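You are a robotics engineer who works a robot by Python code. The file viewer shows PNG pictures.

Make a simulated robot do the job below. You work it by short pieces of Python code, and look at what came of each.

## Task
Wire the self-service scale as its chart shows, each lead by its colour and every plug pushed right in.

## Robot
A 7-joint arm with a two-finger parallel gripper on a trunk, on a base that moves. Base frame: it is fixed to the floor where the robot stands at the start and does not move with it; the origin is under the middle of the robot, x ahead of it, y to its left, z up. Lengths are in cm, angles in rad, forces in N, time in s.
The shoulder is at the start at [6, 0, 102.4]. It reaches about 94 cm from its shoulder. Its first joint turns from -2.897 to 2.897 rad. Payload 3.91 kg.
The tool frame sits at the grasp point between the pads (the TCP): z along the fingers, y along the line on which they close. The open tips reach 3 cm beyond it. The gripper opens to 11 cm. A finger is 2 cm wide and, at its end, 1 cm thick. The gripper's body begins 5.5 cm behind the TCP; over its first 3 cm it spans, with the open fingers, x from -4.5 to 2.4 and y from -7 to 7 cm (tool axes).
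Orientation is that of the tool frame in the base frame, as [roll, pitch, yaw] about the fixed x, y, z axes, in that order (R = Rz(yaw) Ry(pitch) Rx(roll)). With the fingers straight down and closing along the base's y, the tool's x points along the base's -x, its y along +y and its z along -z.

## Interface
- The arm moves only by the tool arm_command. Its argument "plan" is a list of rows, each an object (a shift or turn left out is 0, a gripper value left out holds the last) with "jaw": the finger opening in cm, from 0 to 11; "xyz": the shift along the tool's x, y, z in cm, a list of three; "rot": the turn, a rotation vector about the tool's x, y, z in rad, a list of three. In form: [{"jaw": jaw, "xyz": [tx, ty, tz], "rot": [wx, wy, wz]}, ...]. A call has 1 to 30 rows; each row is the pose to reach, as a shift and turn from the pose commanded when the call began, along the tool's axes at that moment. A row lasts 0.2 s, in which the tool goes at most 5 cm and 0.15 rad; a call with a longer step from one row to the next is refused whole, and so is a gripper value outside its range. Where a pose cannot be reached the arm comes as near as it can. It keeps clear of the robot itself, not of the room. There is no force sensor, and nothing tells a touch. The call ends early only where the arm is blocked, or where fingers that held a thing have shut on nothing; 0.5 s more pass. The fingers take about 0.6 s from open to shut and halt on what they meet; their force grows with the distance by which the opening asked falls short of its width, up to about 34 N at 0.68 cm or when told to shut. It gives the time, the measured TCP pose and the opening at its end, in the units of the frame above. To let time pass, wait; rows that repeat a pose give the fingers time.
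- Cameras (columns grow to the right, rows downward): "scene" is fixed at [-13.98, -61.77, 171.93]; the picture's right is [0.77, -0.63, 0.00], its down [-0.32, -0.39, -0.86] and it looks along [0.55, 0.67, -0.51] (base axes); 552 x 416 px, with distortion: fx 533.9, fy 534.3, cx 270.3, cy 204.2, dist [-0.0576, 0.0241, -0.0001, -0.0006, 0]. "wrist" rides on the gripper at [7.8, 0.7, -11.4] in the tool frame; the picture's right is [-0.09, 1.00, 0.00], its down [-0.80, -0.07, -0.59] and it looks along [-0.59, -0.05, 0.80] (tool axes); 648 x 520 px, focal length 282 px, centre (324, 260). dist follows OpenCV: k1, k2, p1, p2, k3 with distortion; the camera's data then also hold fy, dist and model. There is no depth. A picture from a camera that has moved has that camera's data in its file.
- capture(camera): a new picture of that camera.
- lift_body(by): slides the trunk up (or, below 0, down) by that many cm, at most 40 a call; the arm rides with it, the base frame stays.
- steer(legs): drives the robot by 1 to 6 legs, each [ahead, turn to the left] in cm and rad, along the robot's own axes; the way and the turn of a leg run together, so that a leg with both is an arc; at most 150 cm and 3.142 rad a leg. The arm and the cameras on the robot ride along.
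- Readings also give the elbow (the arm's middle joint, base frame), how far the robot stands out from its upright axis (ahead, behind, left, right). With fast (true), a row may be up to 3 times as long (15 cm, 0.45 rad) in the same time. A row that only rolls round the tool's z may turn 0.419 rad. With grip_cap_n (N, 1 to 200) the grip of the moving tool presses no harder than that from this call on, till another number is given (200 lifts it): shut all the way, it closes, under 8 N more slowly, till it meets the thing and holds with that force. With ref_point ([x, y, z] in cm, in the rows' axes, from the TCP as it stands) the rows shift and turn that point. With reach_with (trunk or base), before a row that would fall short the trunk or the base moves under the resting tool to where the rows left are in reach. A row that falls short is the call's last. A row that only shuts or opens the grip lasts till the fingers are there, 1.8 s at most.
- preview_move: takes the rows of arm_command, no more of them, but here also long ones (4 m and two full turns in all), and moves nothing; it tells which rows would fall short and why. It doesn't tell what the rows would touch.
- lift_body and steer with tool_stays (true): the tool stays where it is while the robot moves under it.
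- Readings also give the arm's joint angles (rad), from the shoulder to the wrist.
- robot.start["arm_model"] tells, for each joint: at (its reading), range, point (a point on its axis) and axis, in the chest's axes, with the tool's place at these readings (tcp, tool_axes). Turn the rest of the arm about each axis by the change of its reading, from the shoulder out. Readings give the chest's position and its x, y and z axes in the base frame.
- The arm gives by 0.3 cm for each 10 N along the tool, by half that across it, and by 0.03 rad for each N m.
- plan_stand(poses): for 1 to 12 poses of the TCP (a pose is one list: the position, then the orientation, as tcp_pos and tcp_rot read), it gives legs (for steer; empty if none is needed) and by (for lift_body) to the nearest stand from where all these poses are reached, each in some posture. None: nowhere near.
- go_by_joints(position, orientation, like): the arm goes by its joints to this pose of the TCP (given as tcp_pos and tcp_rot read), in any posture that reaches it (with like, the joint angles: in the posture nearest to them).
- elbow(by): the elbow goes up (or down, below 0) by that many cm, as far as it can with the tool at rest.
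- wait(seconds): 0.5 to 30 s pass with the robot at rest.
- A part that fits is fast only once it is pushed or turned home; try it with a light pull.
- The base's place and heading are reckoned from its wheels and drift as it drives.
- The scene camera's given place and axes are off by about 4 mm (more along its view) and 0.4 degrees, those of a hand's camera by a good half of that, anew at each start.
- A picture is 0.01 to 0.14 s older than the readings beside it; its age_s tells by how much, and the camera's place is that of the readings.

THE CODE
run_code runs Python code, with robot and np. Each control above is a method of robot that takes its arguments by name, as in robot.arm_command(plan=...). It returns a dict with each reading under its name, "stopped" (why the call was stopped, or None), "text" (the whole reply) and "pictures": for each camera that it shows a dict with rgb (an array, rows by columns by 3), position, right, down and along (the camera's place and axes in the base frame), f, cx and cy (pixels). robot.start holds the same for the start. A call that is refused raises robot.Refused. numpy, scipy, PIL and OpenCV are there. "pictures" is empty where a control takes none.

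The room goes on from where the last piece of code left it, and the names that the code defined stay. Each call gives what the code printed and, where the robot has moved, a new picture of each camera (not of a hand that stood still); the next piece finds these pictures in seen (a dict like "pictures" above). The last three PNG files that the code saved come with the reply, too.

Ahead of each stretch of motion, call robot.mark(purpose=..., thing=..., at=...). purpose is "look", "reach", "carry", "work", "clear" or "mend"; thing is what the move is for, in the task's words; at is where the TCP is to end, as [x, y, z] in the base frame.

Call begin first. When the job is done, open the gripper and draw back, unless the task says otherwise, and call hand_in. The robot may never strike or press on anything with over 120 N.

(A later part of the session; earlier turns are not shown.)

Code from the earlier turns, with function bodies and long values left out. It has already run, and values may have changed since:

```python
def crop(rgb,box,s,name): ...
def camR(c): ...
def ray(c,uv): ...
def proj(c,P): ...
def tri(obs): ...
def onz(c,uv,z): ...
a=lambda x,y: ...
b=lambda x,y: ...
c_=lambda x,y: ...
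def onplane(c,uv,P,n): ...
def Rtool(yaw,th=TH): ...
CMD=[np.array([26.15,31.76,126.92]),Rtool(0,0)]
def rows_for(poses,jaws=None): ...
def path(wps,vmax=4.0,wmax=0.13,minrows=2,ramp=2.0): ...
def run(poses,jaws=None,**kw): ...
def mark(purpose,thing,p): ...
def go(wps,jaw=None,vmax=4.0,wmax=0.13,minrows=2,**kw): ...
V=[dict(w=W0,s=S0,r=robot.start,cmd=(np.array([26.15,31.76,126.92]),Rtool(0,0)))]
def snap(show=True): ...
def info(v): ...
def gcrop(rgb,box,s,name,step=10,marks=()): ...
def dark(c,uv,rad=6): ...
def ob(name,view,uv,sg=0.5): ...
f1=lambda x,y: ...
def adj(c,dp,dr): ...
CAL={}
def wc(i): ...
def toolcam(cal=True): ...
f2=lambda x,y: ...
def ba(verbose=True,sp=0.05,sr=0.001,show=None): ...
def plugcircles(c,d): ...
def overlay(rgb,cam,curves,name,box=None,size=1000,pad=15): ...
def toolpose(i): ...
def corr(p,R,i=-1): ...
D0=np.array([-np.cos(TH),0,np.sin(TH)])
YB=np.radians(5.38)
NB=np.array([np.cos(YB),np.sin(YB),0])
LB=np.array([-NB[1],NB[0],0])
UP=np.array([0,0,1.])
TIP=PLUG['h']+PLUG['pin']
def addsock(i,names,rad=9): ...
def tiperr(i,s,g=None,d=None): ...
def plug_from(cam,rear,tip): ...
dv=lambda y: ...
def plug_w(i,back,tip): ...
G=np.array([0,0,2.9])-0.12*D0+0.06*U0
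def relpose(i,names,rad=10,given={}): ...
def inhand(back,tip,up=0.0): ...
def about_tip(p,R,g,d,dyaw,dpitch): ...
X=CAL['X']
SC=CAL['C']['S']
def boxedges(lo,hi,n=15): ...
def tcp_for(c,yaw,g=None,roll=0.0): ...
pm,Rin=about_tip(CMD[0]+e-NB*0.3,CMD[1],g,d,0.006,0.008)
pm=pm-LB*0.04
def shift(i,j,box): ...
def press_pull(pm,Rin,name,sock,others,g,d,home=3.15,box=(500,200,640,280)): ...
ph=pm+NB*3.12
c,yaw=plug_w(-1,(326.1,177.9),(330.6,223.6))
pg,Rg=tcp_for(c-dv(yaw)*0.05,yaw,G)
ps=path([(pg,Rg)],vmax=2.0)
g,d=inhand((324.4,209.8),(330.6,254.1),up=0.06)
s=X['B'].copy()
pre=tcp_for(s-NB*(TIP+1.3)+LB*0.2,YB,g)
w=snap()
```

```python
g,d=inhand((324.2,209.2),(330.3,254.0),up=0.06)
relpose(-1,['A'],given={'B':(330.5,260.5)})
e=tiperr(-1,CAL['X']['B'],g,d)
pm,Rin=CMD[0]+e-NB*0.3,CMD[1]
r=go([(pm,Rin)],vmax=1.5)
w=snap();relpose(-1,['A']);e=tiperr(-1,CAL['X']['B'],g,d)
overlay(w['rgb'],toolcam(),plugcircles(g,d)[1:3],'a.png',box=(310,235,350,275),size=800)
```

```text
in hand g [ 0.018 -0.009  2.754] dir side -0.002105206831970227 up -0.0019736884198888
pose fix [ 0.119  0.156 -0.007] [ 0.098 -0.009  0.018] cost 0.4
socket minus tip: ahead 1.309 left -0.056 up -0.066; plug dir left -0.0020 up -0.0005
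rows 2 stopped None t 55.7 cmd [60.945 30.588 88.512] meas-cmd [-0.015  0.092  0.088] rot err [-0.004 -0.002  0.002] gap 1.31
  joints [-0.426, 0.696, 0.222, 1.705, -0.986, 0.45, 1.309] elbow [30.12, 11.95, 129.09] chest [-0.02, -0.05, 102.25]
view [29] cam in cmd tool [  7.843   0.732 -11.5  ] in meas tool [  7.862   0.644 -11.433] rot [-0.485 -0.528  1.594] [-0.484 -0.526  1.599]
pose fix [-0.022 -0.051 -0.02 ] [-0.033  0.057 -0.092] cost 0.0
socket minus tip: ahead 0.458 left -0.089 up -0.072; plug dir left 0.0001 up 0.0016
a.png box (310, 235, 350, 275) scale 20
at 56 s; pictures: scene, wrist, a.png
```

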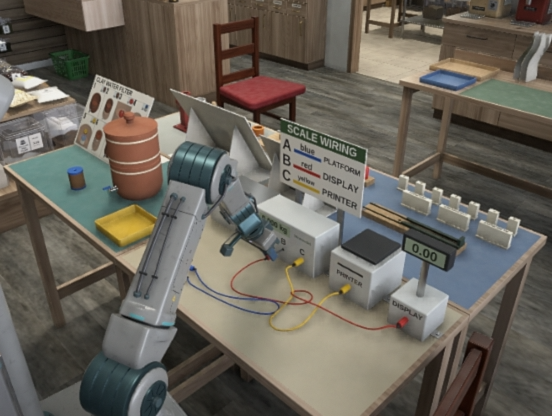

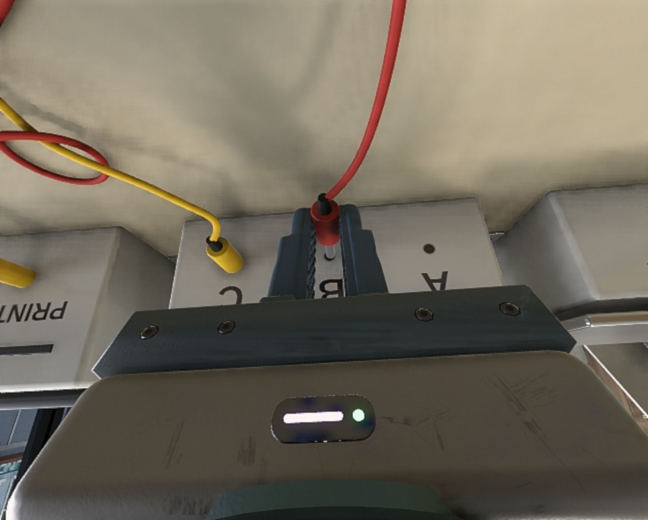

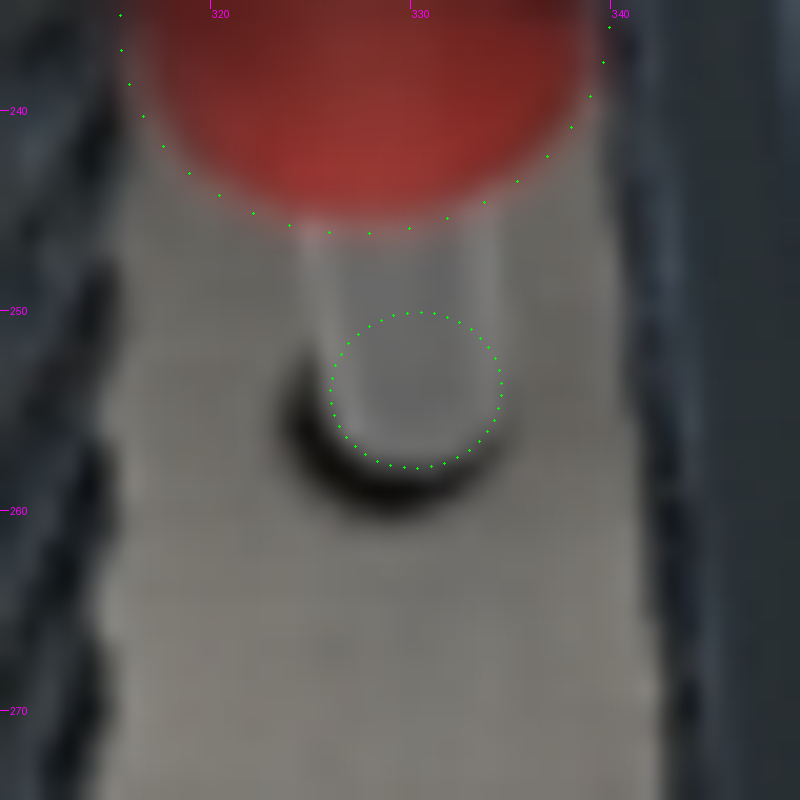

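```python
pm=pm-LB*0.10-UP*0.03
mark('work','red lead, second plug into socket B',pm+NB*3.2)
r=run([(pm+NB*x,Rin) for x in (0.1,0.45,0.9,1.3)])
w=snap();relpose(-1,['A']);e=tiperr(-1,CAL['X']['B'],g,d)
overlay(w['rgb'],toolcam(),plugcircles(g,d),'a.png',box=(295,185,360,275),size=700)
```

```text
rows 4 stopped None t 56.8 cmd [62.249 30.61  88.482] meas-cmd [-0.039  0.     0.068] rot err [-0.002 -0.004  0.003] gap 1.31
  joints [-0.407, 0.721, 0.236, 1.663, -0.97, 0.461, 1.272] elbow [31.05, 11.8, 128.4] chest [-0.04, -0.05, 102.25]
view [30] cam in cmd tool [  7.909   0.734 -11.492] in meas tool [  7.868   0.76  -11.441] rot [-0.488 -0.527  1.593] [-0.484 -0.525  1.597]
pose fix [-0.041 -0.166 -0.048] [-0.087  0.126 -0.319] cost 0.4
socket minus tip: ahead -0.769 left 0.069 up 0.007; plug dir left 0.0025 up 0.0027
a.png box (295, 185, 360, 275) scale 7
at 57 s; pictures: scene, wrist, a.png
```

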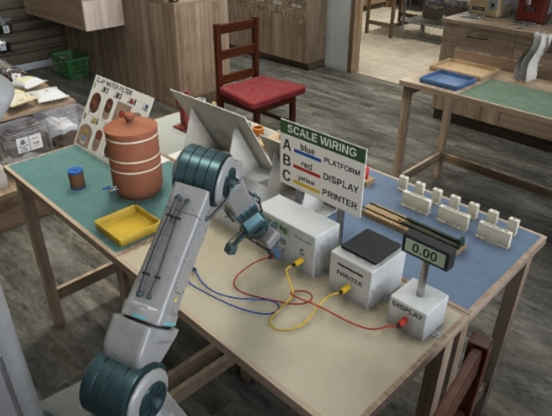

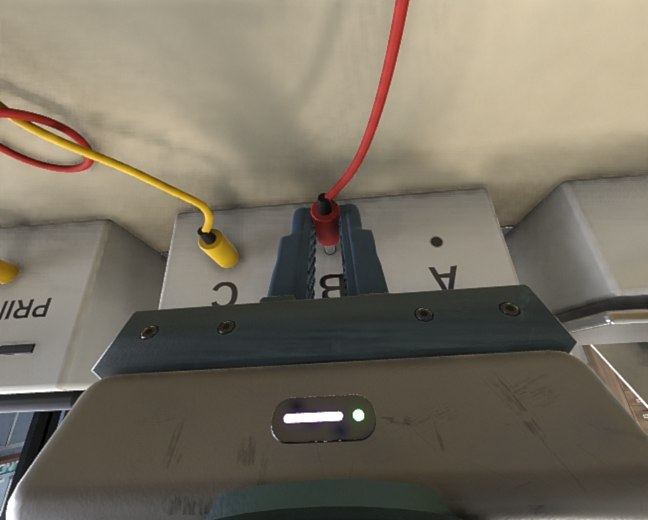

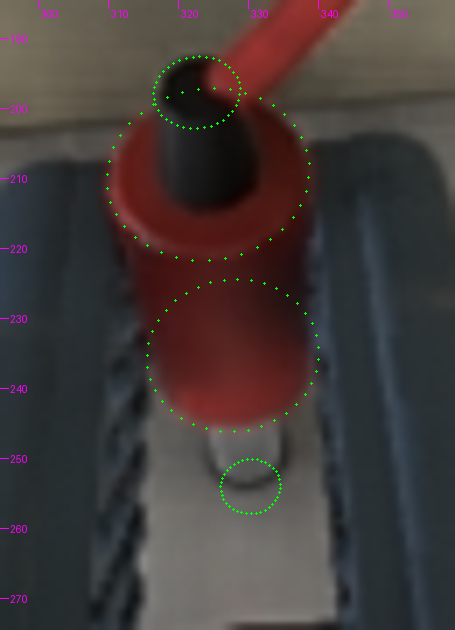

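```python
press_pull(pm,Rin,'red lead in socket B','B',['A'],g,d,home=3.25,box=(410,190,520,282))
gcrop(V[26]['w']['rgb'],(500,50,648,195),7,'c.png')
```

```text
rows 5 stopped None t 58.0 cmd [64.937 30.863 88.482] meas-cmd [-0.707 -0.123  0.028] rot err [-0.005  0.005  0.001] gap 1.31
  joints [-0.368, 0.77, 0.274, 1.573, -0.923, 0.506, 1.183] elbow [32.6, 11.3, 127.29] chest [0.02, -0.14, 102.29]
pose fix [ 0.001 -0.028 -0.004] [-0.01   0.008 -0.058] cost 0.0
socket minus tip: ahead -2.904 left 0.046 up 0.041; plug dir left 0.0011 up -0.0084
a.png box (295, 180, 360, 280) scale 7
rows 2 stopped None t 58.7 cmd [63.941 30.769 88.482] meas-cmd [ 0.259 -0.059 -0.012] rot err [ 0.    -0.007  0.004] gap 1.31
  joints [-0.384, 0.757, 0.251, 1.595, -0.944, 0.48, 1.215] elbow [32.45, 11.78, 127.54] chest [-0.01, 0.01, 102.36]
pose fix [-0.038 -0.12  -0.036] [-0.064  0.087 -0.182] cost 0.2
socket minus tip: ahead -2.787 left 0.093 up -0.037; plug dir left 0.0026 up 0.0062
b.png box (295, 180, 360, 280) scale 7
picture shift press->pull [-0.19  0.02]
at 59 s; pictures: scene, wrist, a.png, b.png, c.png
```

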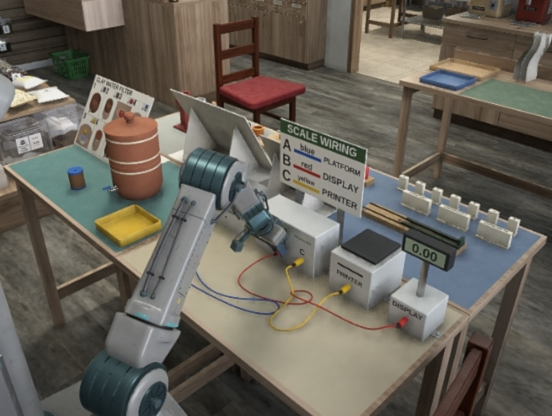

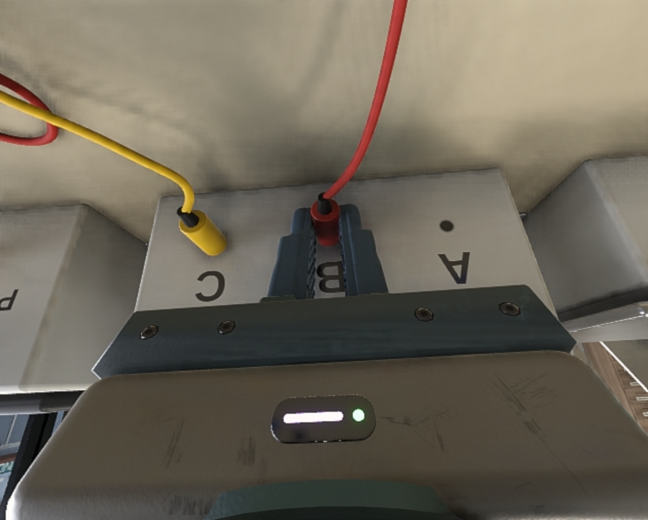

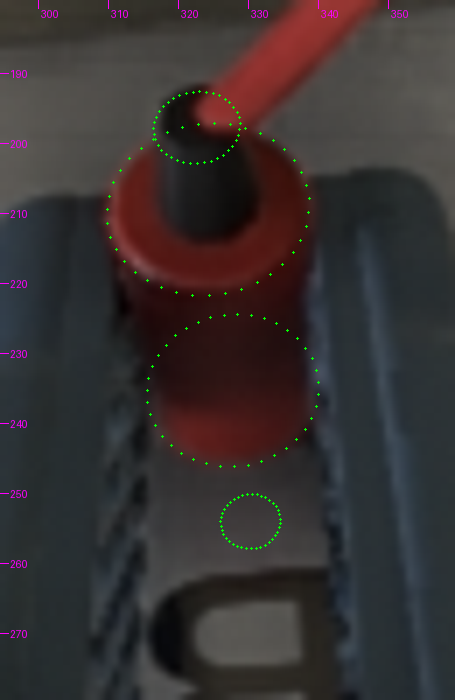

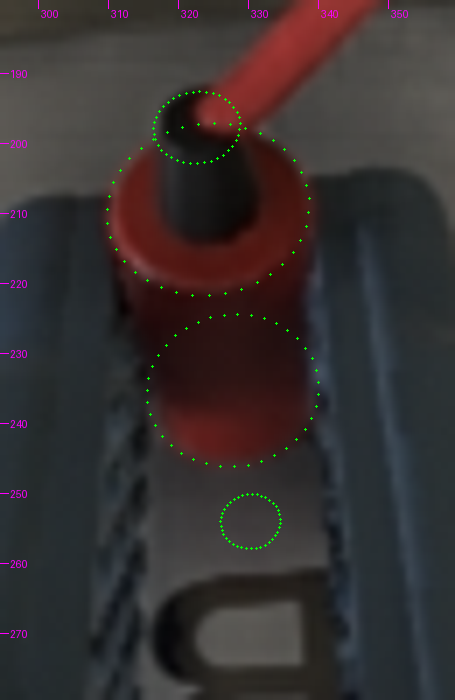

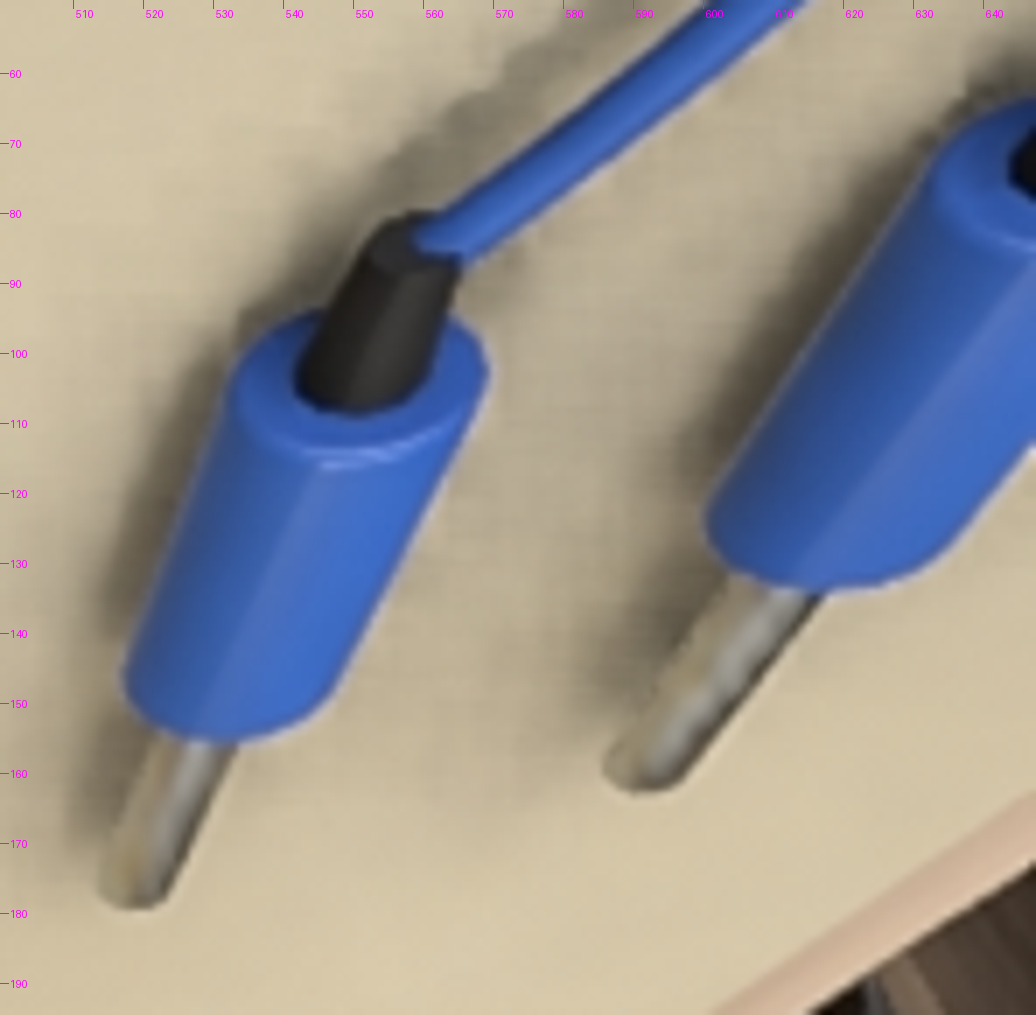

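```python
c,yaw=plug_w(26,(550.7,103.5),(518.7,175.7))
ph=pm+NB*3.25
mark('clear','red lead, plug in socket B',ph-Rin[:,2]*3)
r=run([(ph,Rin)],[3.0])
pg,Rg=tcp_for(c,yaw,G)
mark('reach','blue lead, first plug',pg)
r=go([(ph-Rin[:,2]*3.0-NB*0.8,Rin),tcp_for([53,38,90],np.radians(60)),(pg-Rg[:,2]*4,Rg)],vmax=4.0,wmax=0.14)
w=snap()
overlay(w['rgb'],wc(-1),plugcircles(c,dv(yaw)),'a.png',pad=12)
```

```text
plug [44.206 44.805 82.76 ] yaw 113.7769954157931 len 5.576659336315313
rows 1 stopped None t 59.5 cmd [64.19  30.793 88.482] meas-cmd [ 0.16   0.077 -0.102] rot err [-0.001  0.001  0.   ] gap 3.04
  joints [-0.379, 0.764, 0.26, 1.583, -0.932, 0.492, 1.201] elbow [32.67, 11.35, 127.28] chest [-0.11, 0.02, 102.44]
rows 17 stopped None t 63.3 cmd [45.549 41.758 88.676] meas-cmd [-0.069  0.052 -0.066] rot err [ 0.    -0.002 -0.001] gap 3.04
  joints [0.12, 1.192, 1.286, 1.677, -0.857, 0.84, -0.719] elbow [41.56, -0.59, 115.83] chest [-0.1, 0.01, 102.46]
view [33] cam in cmd tool [  7.556   0.72  -11.319] in meas tool [  7.596   0.646 -11.411] rot [-0.479 -0.527  1.597] [-0.482 -0.526  1.597]
a.png box (300, 148, 350, 237) scale 11
at 63 s; pictures: scene, wrist, a.png
```

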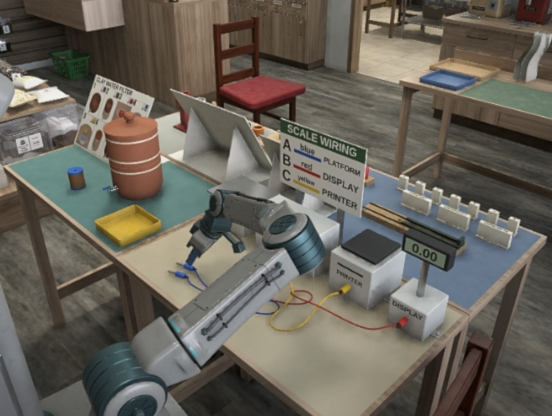

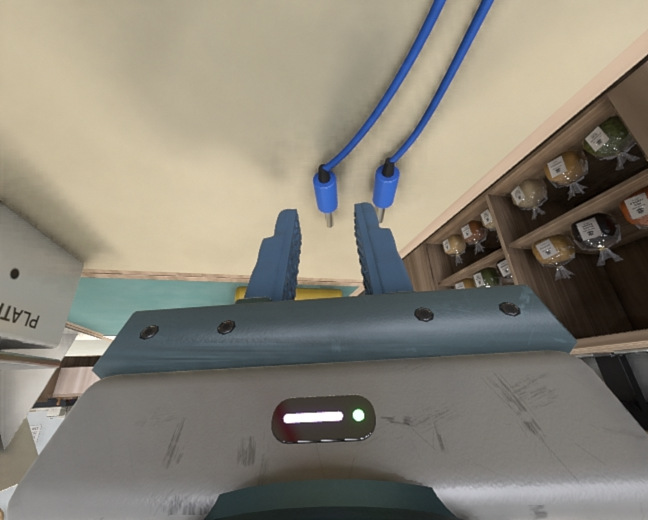

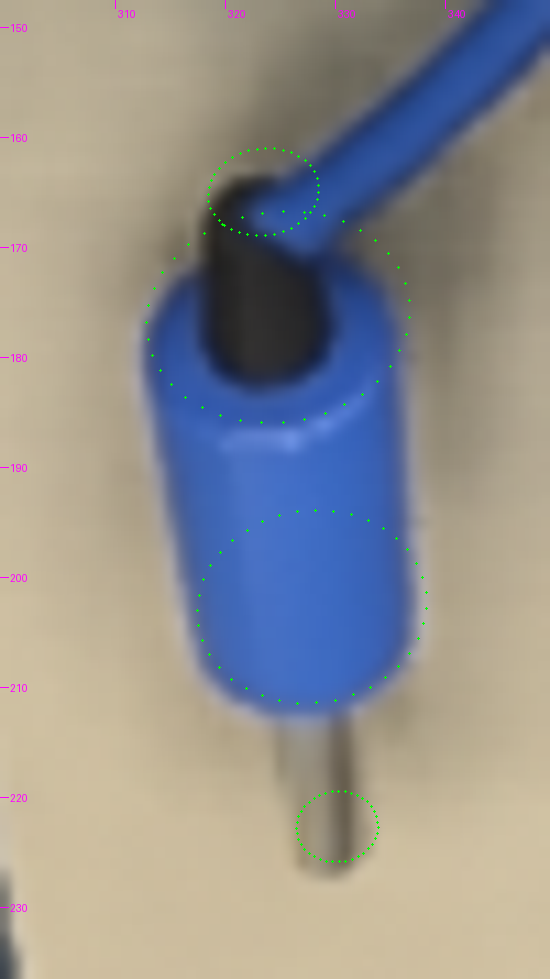

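```python
pg=pg+dv(yaw)*0.05
mark('reach','blue lead, first plug',pg)
ps=path([(pg,Rg)],vmax=2.0)
r=run(ps+[(pg,Rg)],[None]*len(ps)+[0])
w=snap()
overlay(w['rgb'],toolcam(),plugcircles(G,D0),'a.png',box=(295,185,360,275),size=1000)
print(toolpose(-1)[0])
```

```text
rows 5 stopped None t 64.9 cmd [44.722 43.634 85.211] meas-cmd [ 0.008  0.046 -0.081] rot err [-0.    -0.001 -0.001] gap 1.32
  joints [0.058, 1.229, 1.223, 1.662, -0.89, 0.777, -0.696] elbow [42.33, 1.78, 113.74] chest [-0.11, 0.01, 102.46]
view [34] cam in cmd tool [  7.847   0.617 -11.422] in meas tool [  7.847   0.621 -11.508] rot [-0.478 -0.527  1.598] [-0.48  -0.526  1.597]
a.png box (295, 185, 360, 275) scale 11
[44.903 43.615 85.22 ]
at 65 s; pictures: scene, wrist, a.png
```

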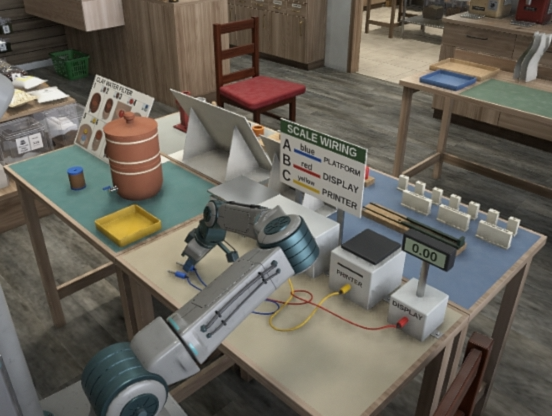

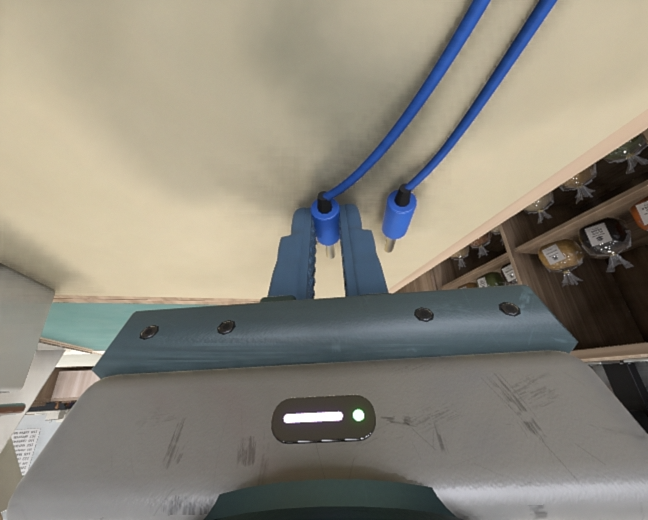

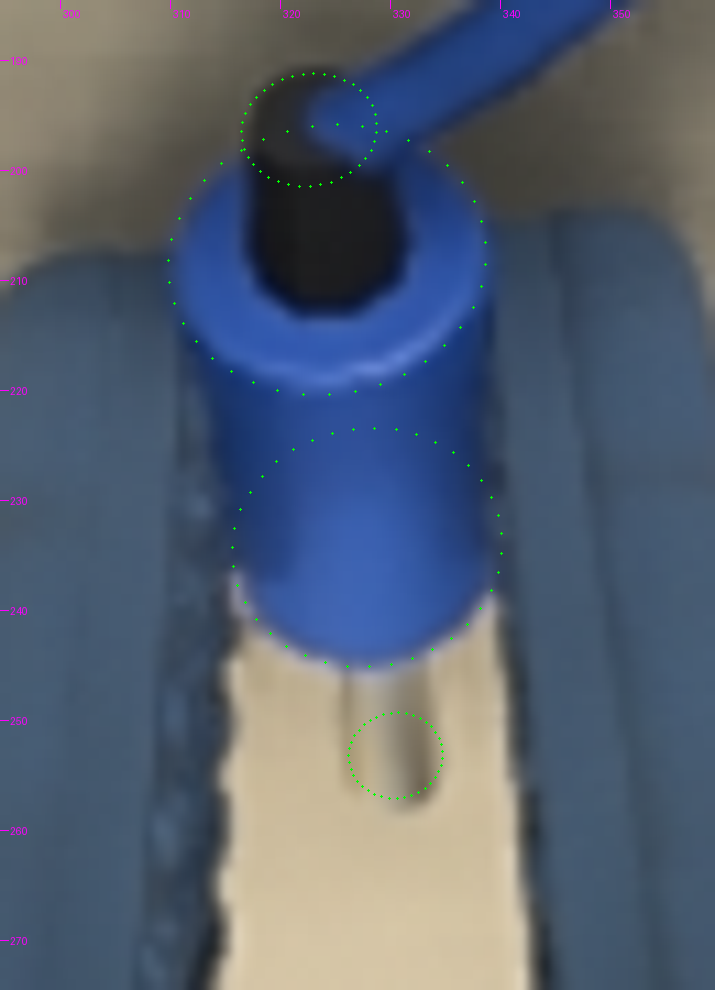

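```python
g,d=inhand((324.3,207.9),(330.2,254.1),up=0.0)
s=X['A'].copy()
pre=about_tip(*tcp_for(s-NB*(TIP+0.8)+LB*0.04-UP*0.12,YB,g),g,d,0,-0.012)
mark('carry','blue lead, first plug to socket A',pre[0])
r=go([tcp_for(c+[1.5,-0.8,3.0],np.radians(104),g),tcp_for([54.5,38.3,87.2],np.radians(36),g),pre],vmax=3.0,wmax=0.14)
w=snap()
overlay(w['rgb'],toolcam(),plugcircles(g,d),'a.png',box=(300,185,360,275))
overlay(w['rgb'],toolcam(),plugcircles(g,d)[1:3],'b.png',box=(310,235,350,275),size=800)
overlay(w['rgb'],wc(-1),plugcircles(X['B']-NB*1.42,NB)[:2]+plugcircles(X['C']-NB*1.42,NB)[:2],'c.png',size=1100)
e=tiperr(-1,X['A'],g,d)
```

```text
in hand g [ 0.063 -0.003  2.774] dir side -0.005090730160591436 up 0.012249429695828264
rows 16 stopped None t 68.6 cmd [59.908 37.441 88.543] meas-cmd [-0.108  0.029 -0.133] rot err [-0.001 -0.003  0.003] gap 1.32
  joints [-0.567, 0.764, 0.185, 1.56, -0.862, 0.541, 1.272] elbow [30.04, 16.43, 127.24] chest [-0.09, 0.08, 102.35]
view [35] cam in cmd tool [  7.837   0.698 -11.426] in meas tool [  7.65    0.685 -11.51 ] rot [-0.484 -0.528  1.593] [-0.481 -0.528  1.597]
a.png box (300, 185, 360, 275) scale 11
b.png box (310, 235, 350, 275) scale 20
c.png box (90, 223, 261, 296) scale 6
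socket minus tip: ahead 0.844 left 0.013 up -0.029; plug dir left -0.0029 up 0.0036
at 69 s; pictures: scene, wrist, a.png, b.png, c.png
```

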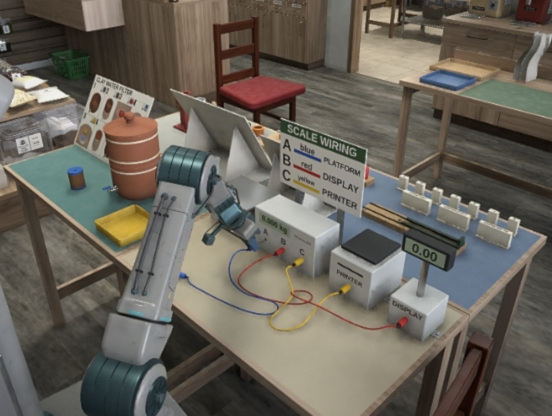

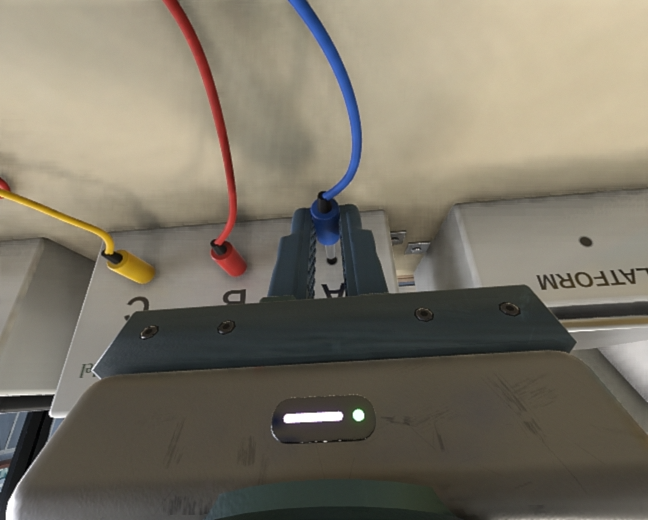

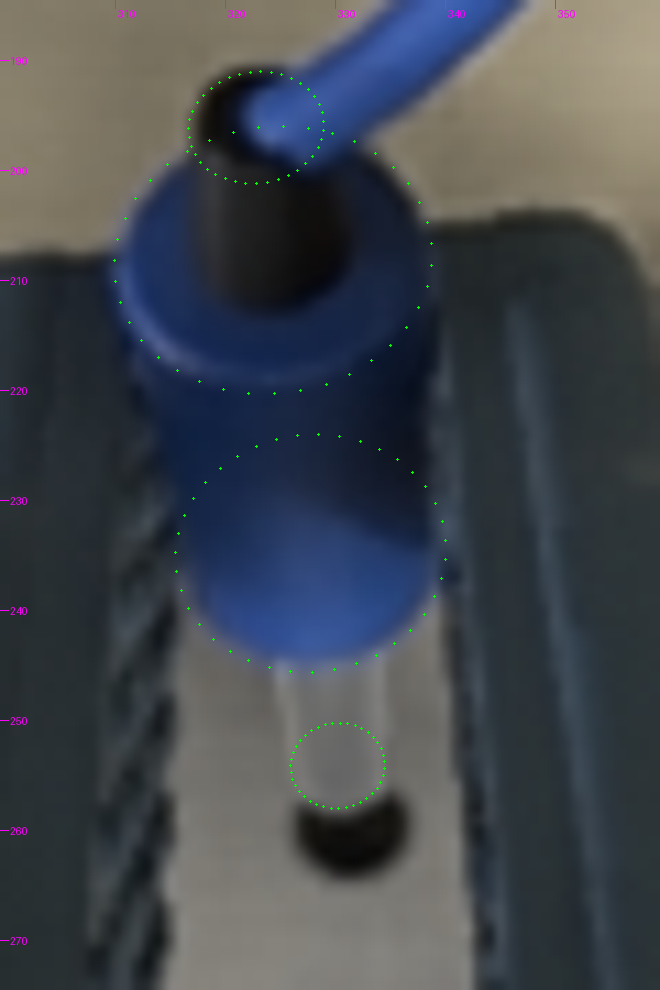

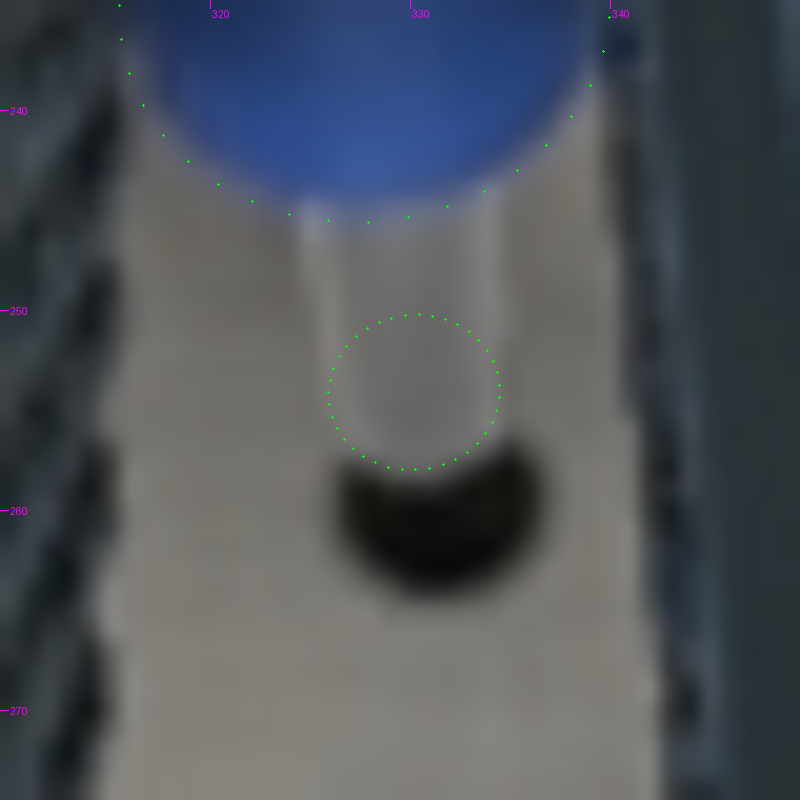

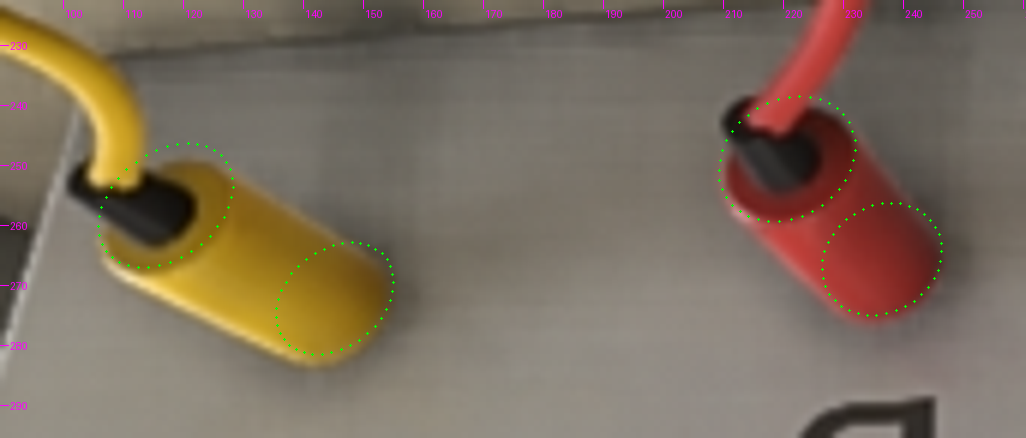

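```python
X['PL']=X['A']+LB*17.48;X['PL'][2]=86.15
g,d=inhand((324.3,207.9),(330.2,254.3),up=0.0)
relpose(-1,['PL'],given={'A':(331.4,259.7)})
e=tiperr(-1,X['A'],g,d)
assert abs(e@LB)<0.15 and abs(e[2])<0.15
pm,Rin=CMD[0]+e-NB*0.3-UP*0.02-LB*0.02,CMD[1]
mark('work','blue lead, first plug into socket A',pm+NB*3.2)
r=run([(pm+NB*x,Rin) for x in (-0.2,0.15,0.5,0.9,1.3)])
w=snap();relpose(-1,['PL']);e=tiperr(-1,X['A'],g,d)
overlay(w['rgb'],toolcam(),plugcircles(g,d),'a.png',box=(295,185,360,275),size=700)
```

```text
in hand g [ 0.061 -0.003  2.771] dir side -0.005244890541113639 up 0.014988372042355907
pose fix [ 0.187  0.012 -0.163] [-0.254  0.357 -1.202] cost 1.9
socket minus tip: ahead 0.660 left 0.043 up 0.125; plug dir left -0.0043 up 0.0060
rows 5 stopped None t 69.9 cmd [61.559 37.619 88.649] meas-cmd [-0.059 -0.029 -0.079] rot err [-0.003 -0.003  0.002] gap 1.32
  joints [-0.546, 0.794, 0.202, 1.501, -0.843, 0.564, 1.225] elbow [31.07, 16.26, 126.3] chest [-0.08, 0.08, 102.35]
view [36] cam in cmd tool [  7.883   0.806 -11.469] in meas tool [  7.76    0.833 -11.528] rot [-0.482 -0.527  1.594] [-0.481 -0.524  1.598]
pose fix [ 0.002 -0.285 -0.1  ] [-0.324  0.222 -0.642] cost 1.2
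socket minus tip: ahead -0.710 left 0.180 up -0.022; plug dir left -0.0037 up 0.0040
a.png box (295, 185, 360, 275) scale 7
at 70 s; pictures: scene, wrist, a.png
```

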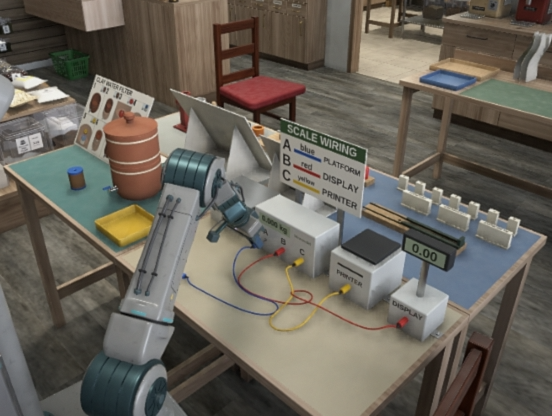

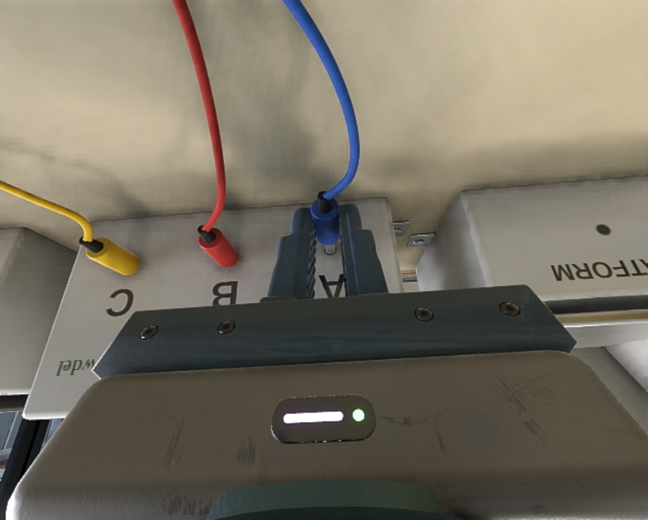

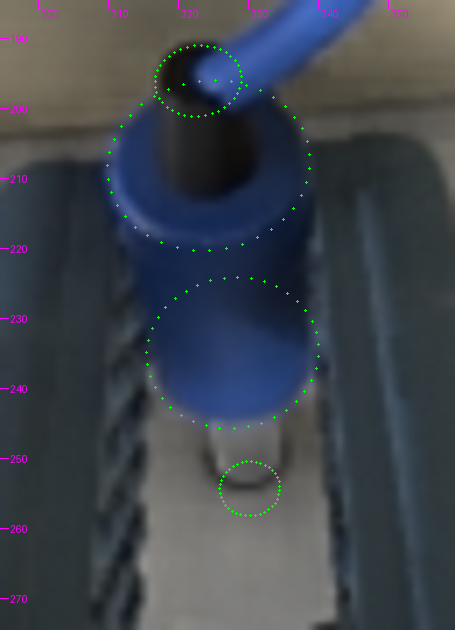

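```python
X['PL']=X['A']+LB*17.63;X['PL'][2]=86.17
pm=pm-UP*0.03
press_pull(pm,Rin,'blue lead in socket A','A',['PL'],g,d,home=3.35,box=(150,190,262,290))
c,yaw=plug_w(33,(387.7,173.0),(381.0,220.5))
overlay(V[35]['s']['rgb'],SC,plugcircles(c,dv(yaw)),'c.png',size=700)
```

```text
rows 5 stopped None t 71.2 cmd [64.346 37.881 88.619] meas-cmd [-0.796 -0.031  0.041] rot err [-0.008  0.011 -0.001] gap 1.32
  joints [-0.511, 0.848, 0.237, 1.398, -0.803, 0.618, 1.138] elbow [32.7, 16.32, 124.48] chest [-0.27, 0.0, 102.29]
pose fix [-0.139 -0.038 -0.066] [-0.182  0.169  0.503] cost 0.5
socket minus tip: ahead -2.808 left 0.075 up -0.050; plug dir left -0.0062 up -0.0094
a.png box (295, 180, 360, 280) scale 7
rows 2 stopped None t 71.8 cmd [63.351 37.788 88.619] meas-cmd [0.159 0.032 0.011] rot err [-0.001  0.001  0.002] gap 1.32
  joints [-0.522, 0.834, 0.22, 1.424, -0.819, 0.588, 1.166] elbow [32.02, 15.99, 125.07] chest [-0.03, 0.0, 102.31]
pose fix [ 0.054 -0.057  0.001] [-0.007 -0.019 -0.332] cost 0.1
socket minus tip: ahead -2.920 left -0.055 up -0.028; plug dir left -0.0034 up 0.0049
b.png box (295, 180, 360, 280) scale 7
picture shift press->pull [0.1  0.86]
plug [40.47  43.414 82.76 ] yaw 115.60425504805377 len 5.719325340000388
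c.png box (150, 254, 202, 293) scale 13
at 72 s; pictures: scene, wrist, a.png, b.png, c.png
```

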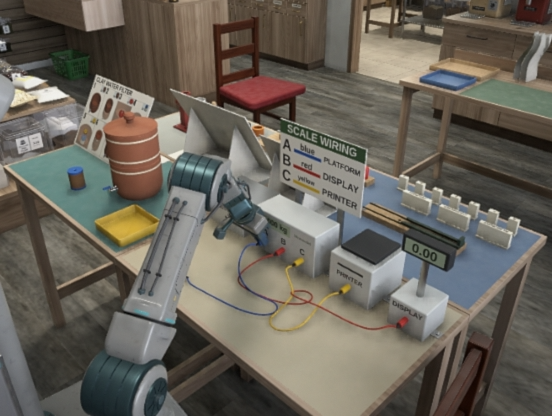

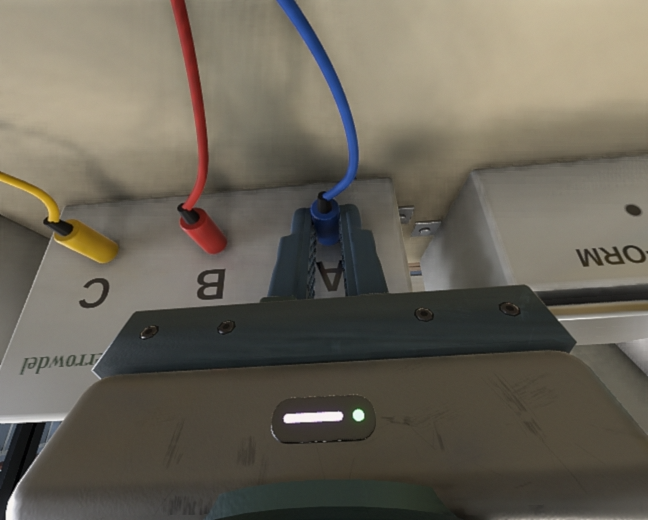

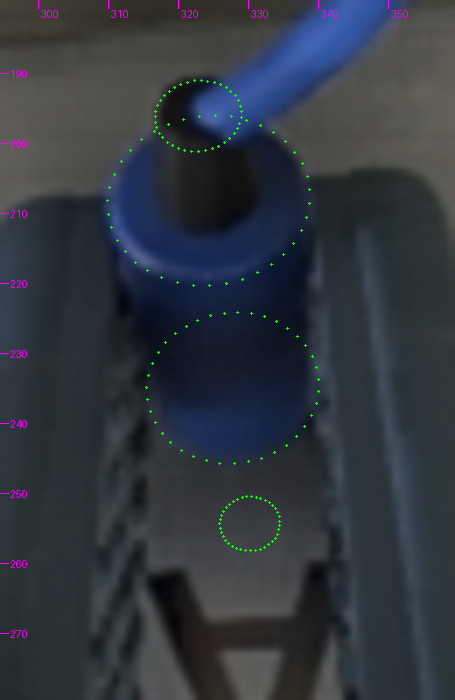

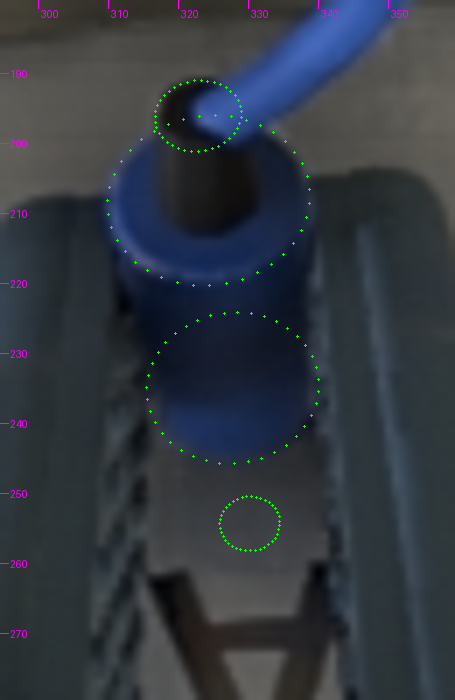

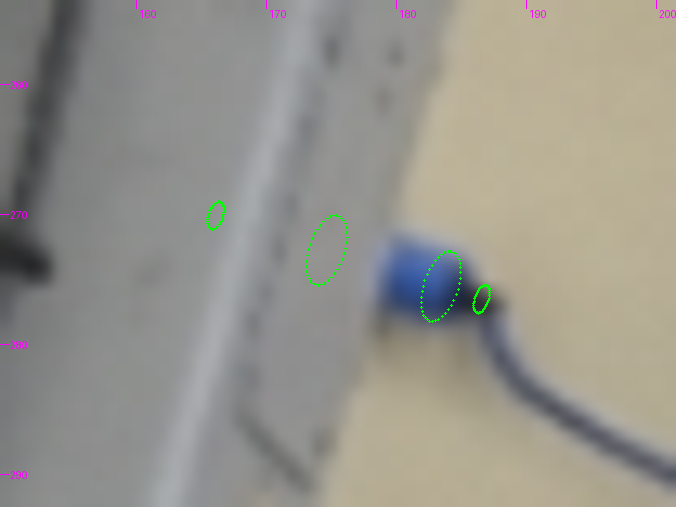

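```python
c=c-dv(yaw)*0.2
ph=pm+NB*3.3
mark('clear','blue lead, plug in socket A',ph-Rin[:,2]*3)
r=run([(ph,Rin)],[3.2])
pg,Rg=tcp_for(c,yaw,G)
mark('reach','blue lead, second plug',pg)
r=go([(ph-Rin[:,2]*3.0-NB*0.8,Rin),tcp_for([51,40,90],np.radians(60)),(pg-Rg[:,2]*4,Rg)],vmax=4.0,wmax=0.14)
w=snap()
overlay(w['rgb'],toolcam(),plugcircles(G+[0,0,4],D0),'a.png',pad=12)
```

```text
rows 1 stopped None t 72.5 cmd [63.55  37.806 88.619] meas-cmd [-0.01   0.014 -0.009] rot err [-0.001  0.     0.002] gap 3.23
  joints [-0.522, 0.836, 0.22, 1.422, -0.819, 0.588, 1.162] elbow [32.02, 15.99, 125.07] chest [-0.0, 0.11, 102.28]
rows 17 stopped None t 76.4 cmd [41.996 40.231 88.676] meas-cmd [ 0.104 -0.051 -0.196] rot err [ 0.003 -0.001 -0.001] gap 3.23
  joints [0.161, 1.129, 1.271, 1.81, -0.826, 0.763, -0.712] elbow [40.92, -1.91, 117.81] chest [-0.0, 0.09, 102.31]
view [39] cam in cmd tool [  7.885   0.686 -11.347] in meas tool [  7.681   0.727 -11.491] rot [-0.483 -0.53   1.596] [-0.483 -0.526  1.597]
a.png box (300, 152, 349, 240) scale 11
at 76 s; pictures: scene, wrist, a.png
```

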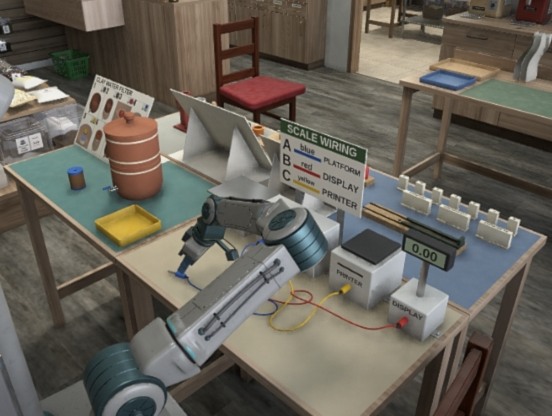

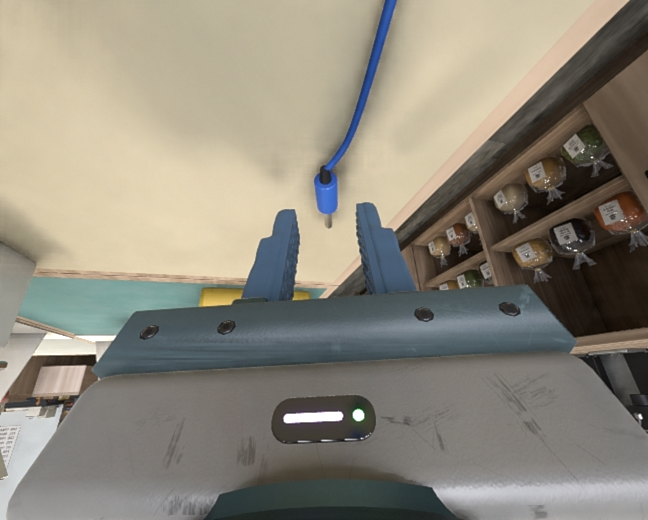

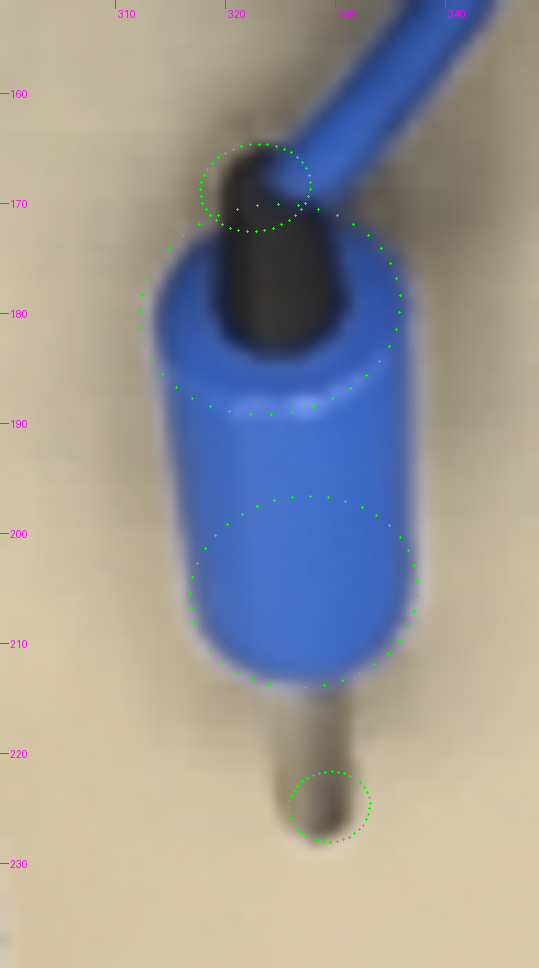

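```python
yaw=yaw-0.03
pg,Rg=tcp_for(c,yaw,G)
mark('reach','blue lead, second plug',pg)
ps=path([(pg,Rg)],vmax=2.0)
r=run(ps+[(pg,Rg)],[None]*len(ps)+[0])
w=snap()
overlay(w['rgb'],toolcam(),plugcircles(G,D0),'a.png',box=(295,185,360,275),size=1000)
print(toolpose(-1)[0])
s=X['PL'].copy()
pre=tcp_for(s-NB*(TIP+0.8),YB,G)
wp=[tcp_for(c+[1.5,0.6,3.0],np.radians(104)),tcp_for([52,51.5,87.2],np.radians(36)),pre]
ps=path(wp,3.0,0.14)+[(pre[0]+NB*x,pre[1]) for x in (2,3.6,4.4,5,5.5,6,6.5,7,8)]
print(len(ps),robot.preview_move(plan=rows_for(ps))['text'])
pw=pre[0]+NB*4.4-pre[1][:,2]*20.5;print(np.linalg.norm(pw-[6,0,102.3]))
```

```text
rows 5 stopped None t 78.1 cmd [41.095 42.018 85.211] meas-cmd [ 0.135  0.082 -0.131] rot err [ 0.003  0.004 -0.002] gap 1.34
  joints [0.089, 1.162, 1.203, 1.806, -0.892, 0.684, -0.632] elbow [41.42, 0.13, 116.19] chest [0.07, 0.08, 102.29]
view [40] cam in cmd tool [  7.579   0.677 -11.291] in meas tool [  7.483   0.825 -11.447] rot [-0.483 -0.528  1.6  ] [-0.48  -0.525  1.598]
a.png box (295, 185, 360, 275) scale 11
[41.078 42.262 85.287]
25 would fall short: row 25 (row 25: the arm is stretched; short by 1.1 cm and 0.0 rad; no clear posture reaches the last pose from here; it does with the base 10.0 cm ahead and 0.0 to the left; it does with the tool turned by [0.349, -0.332, 0.192] rad about the base axes; with reach_with the robot looks for a place from which the rows are in reach)
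71.62131116997544
at 78 s; pictures: scene, wrist, a.png
```

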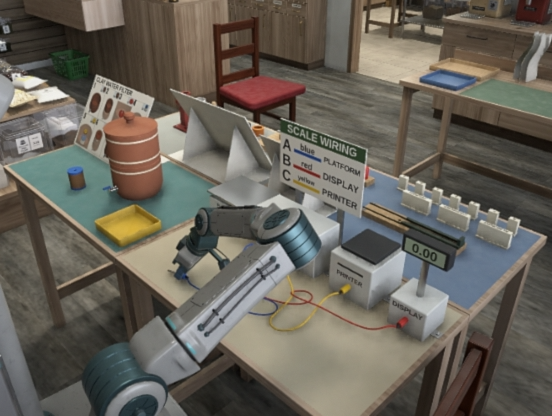

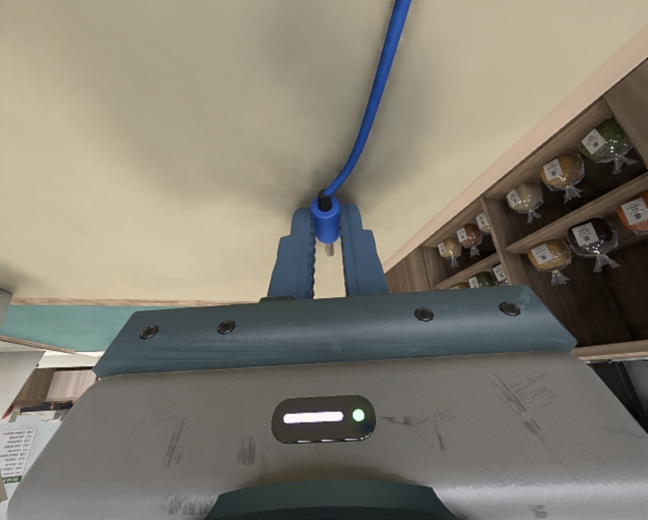

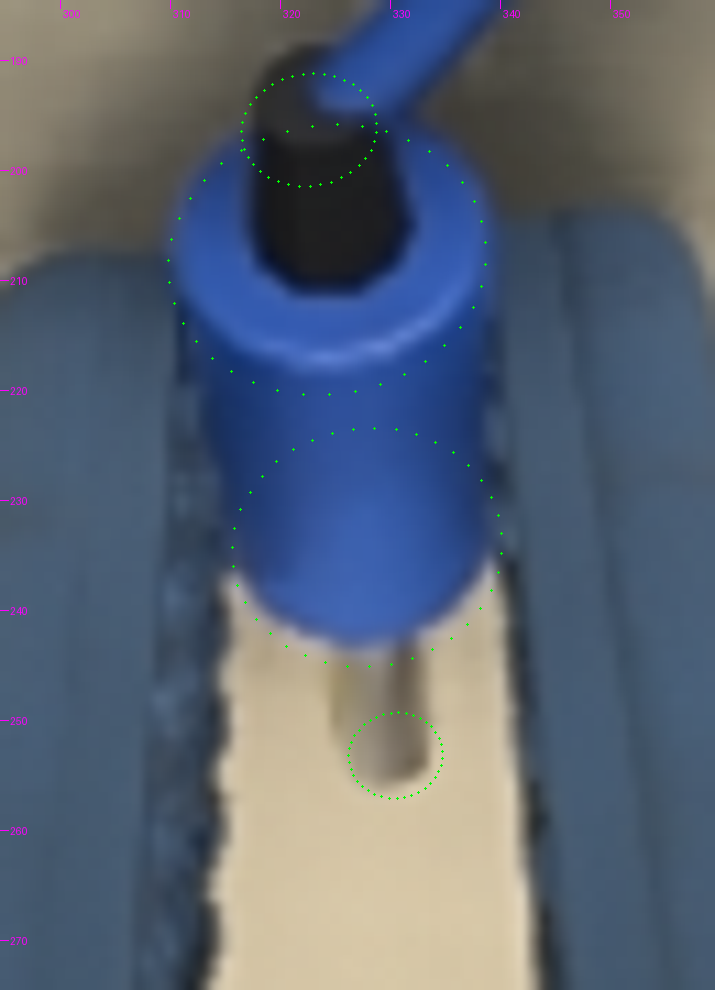

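```python
p0=CMD[0].copy();Rg=Rtool(yaw-0.012);pg=p0-dv(yaw)*0.4
mark('mend','blue lead, second plug: grip farther back',pg)
r=run([(p0,CMD[1]),(pg,Rg),(pg,Rg)],[2.1,None,None])
r=run([(pg,Rg)],[0])
w=snap()
overlay(w['rgb'],toolcam(),plugcircles(G,D0),'a.png',box=(295,185,360,275),size=1000)
print(toolpose(-1)[0])
```

```text
rows 3 stopped None t 79.1 cmd [41.257 41.652 85.211] meas-cmd [ 0.103  0.178 -0.031] rot err [ 0.     0.001 -0.001] gap 2.08
  joints [0.099, 1.157, 1.201, 1.817, -0.892, 0.679, -0.627] elbow [41.62, -0.09, 116.63] chest [0.07, 0.07, 102.29]
rows 1 stopped None t 79.7 cmd [41.257 41.652 85.211] meas-cmd [-0.057 -0.052  0.029] rot err [-0.001  0.002  0.   ] gap 1.33
  joints [0.101, 1.155, 1.201, 1.819, -0.892, 0.677, -0.625] elbow [41.58, -0.13, 116.23] chest [0.07, 0.08, 102.29]
view [41] cam in cmd tool [  7.839   0.8   -11.395] in meas tool [  7.828   0.743 -11.359] rot [-0.486 -0.528  1.597] [-0.484 -0.529  1.596]
a.png box (295, 185, 360, 275) scale 11
[41.207 41.593 85.27 ]
at 80 s; pictures: scene, wrist, a.png
```

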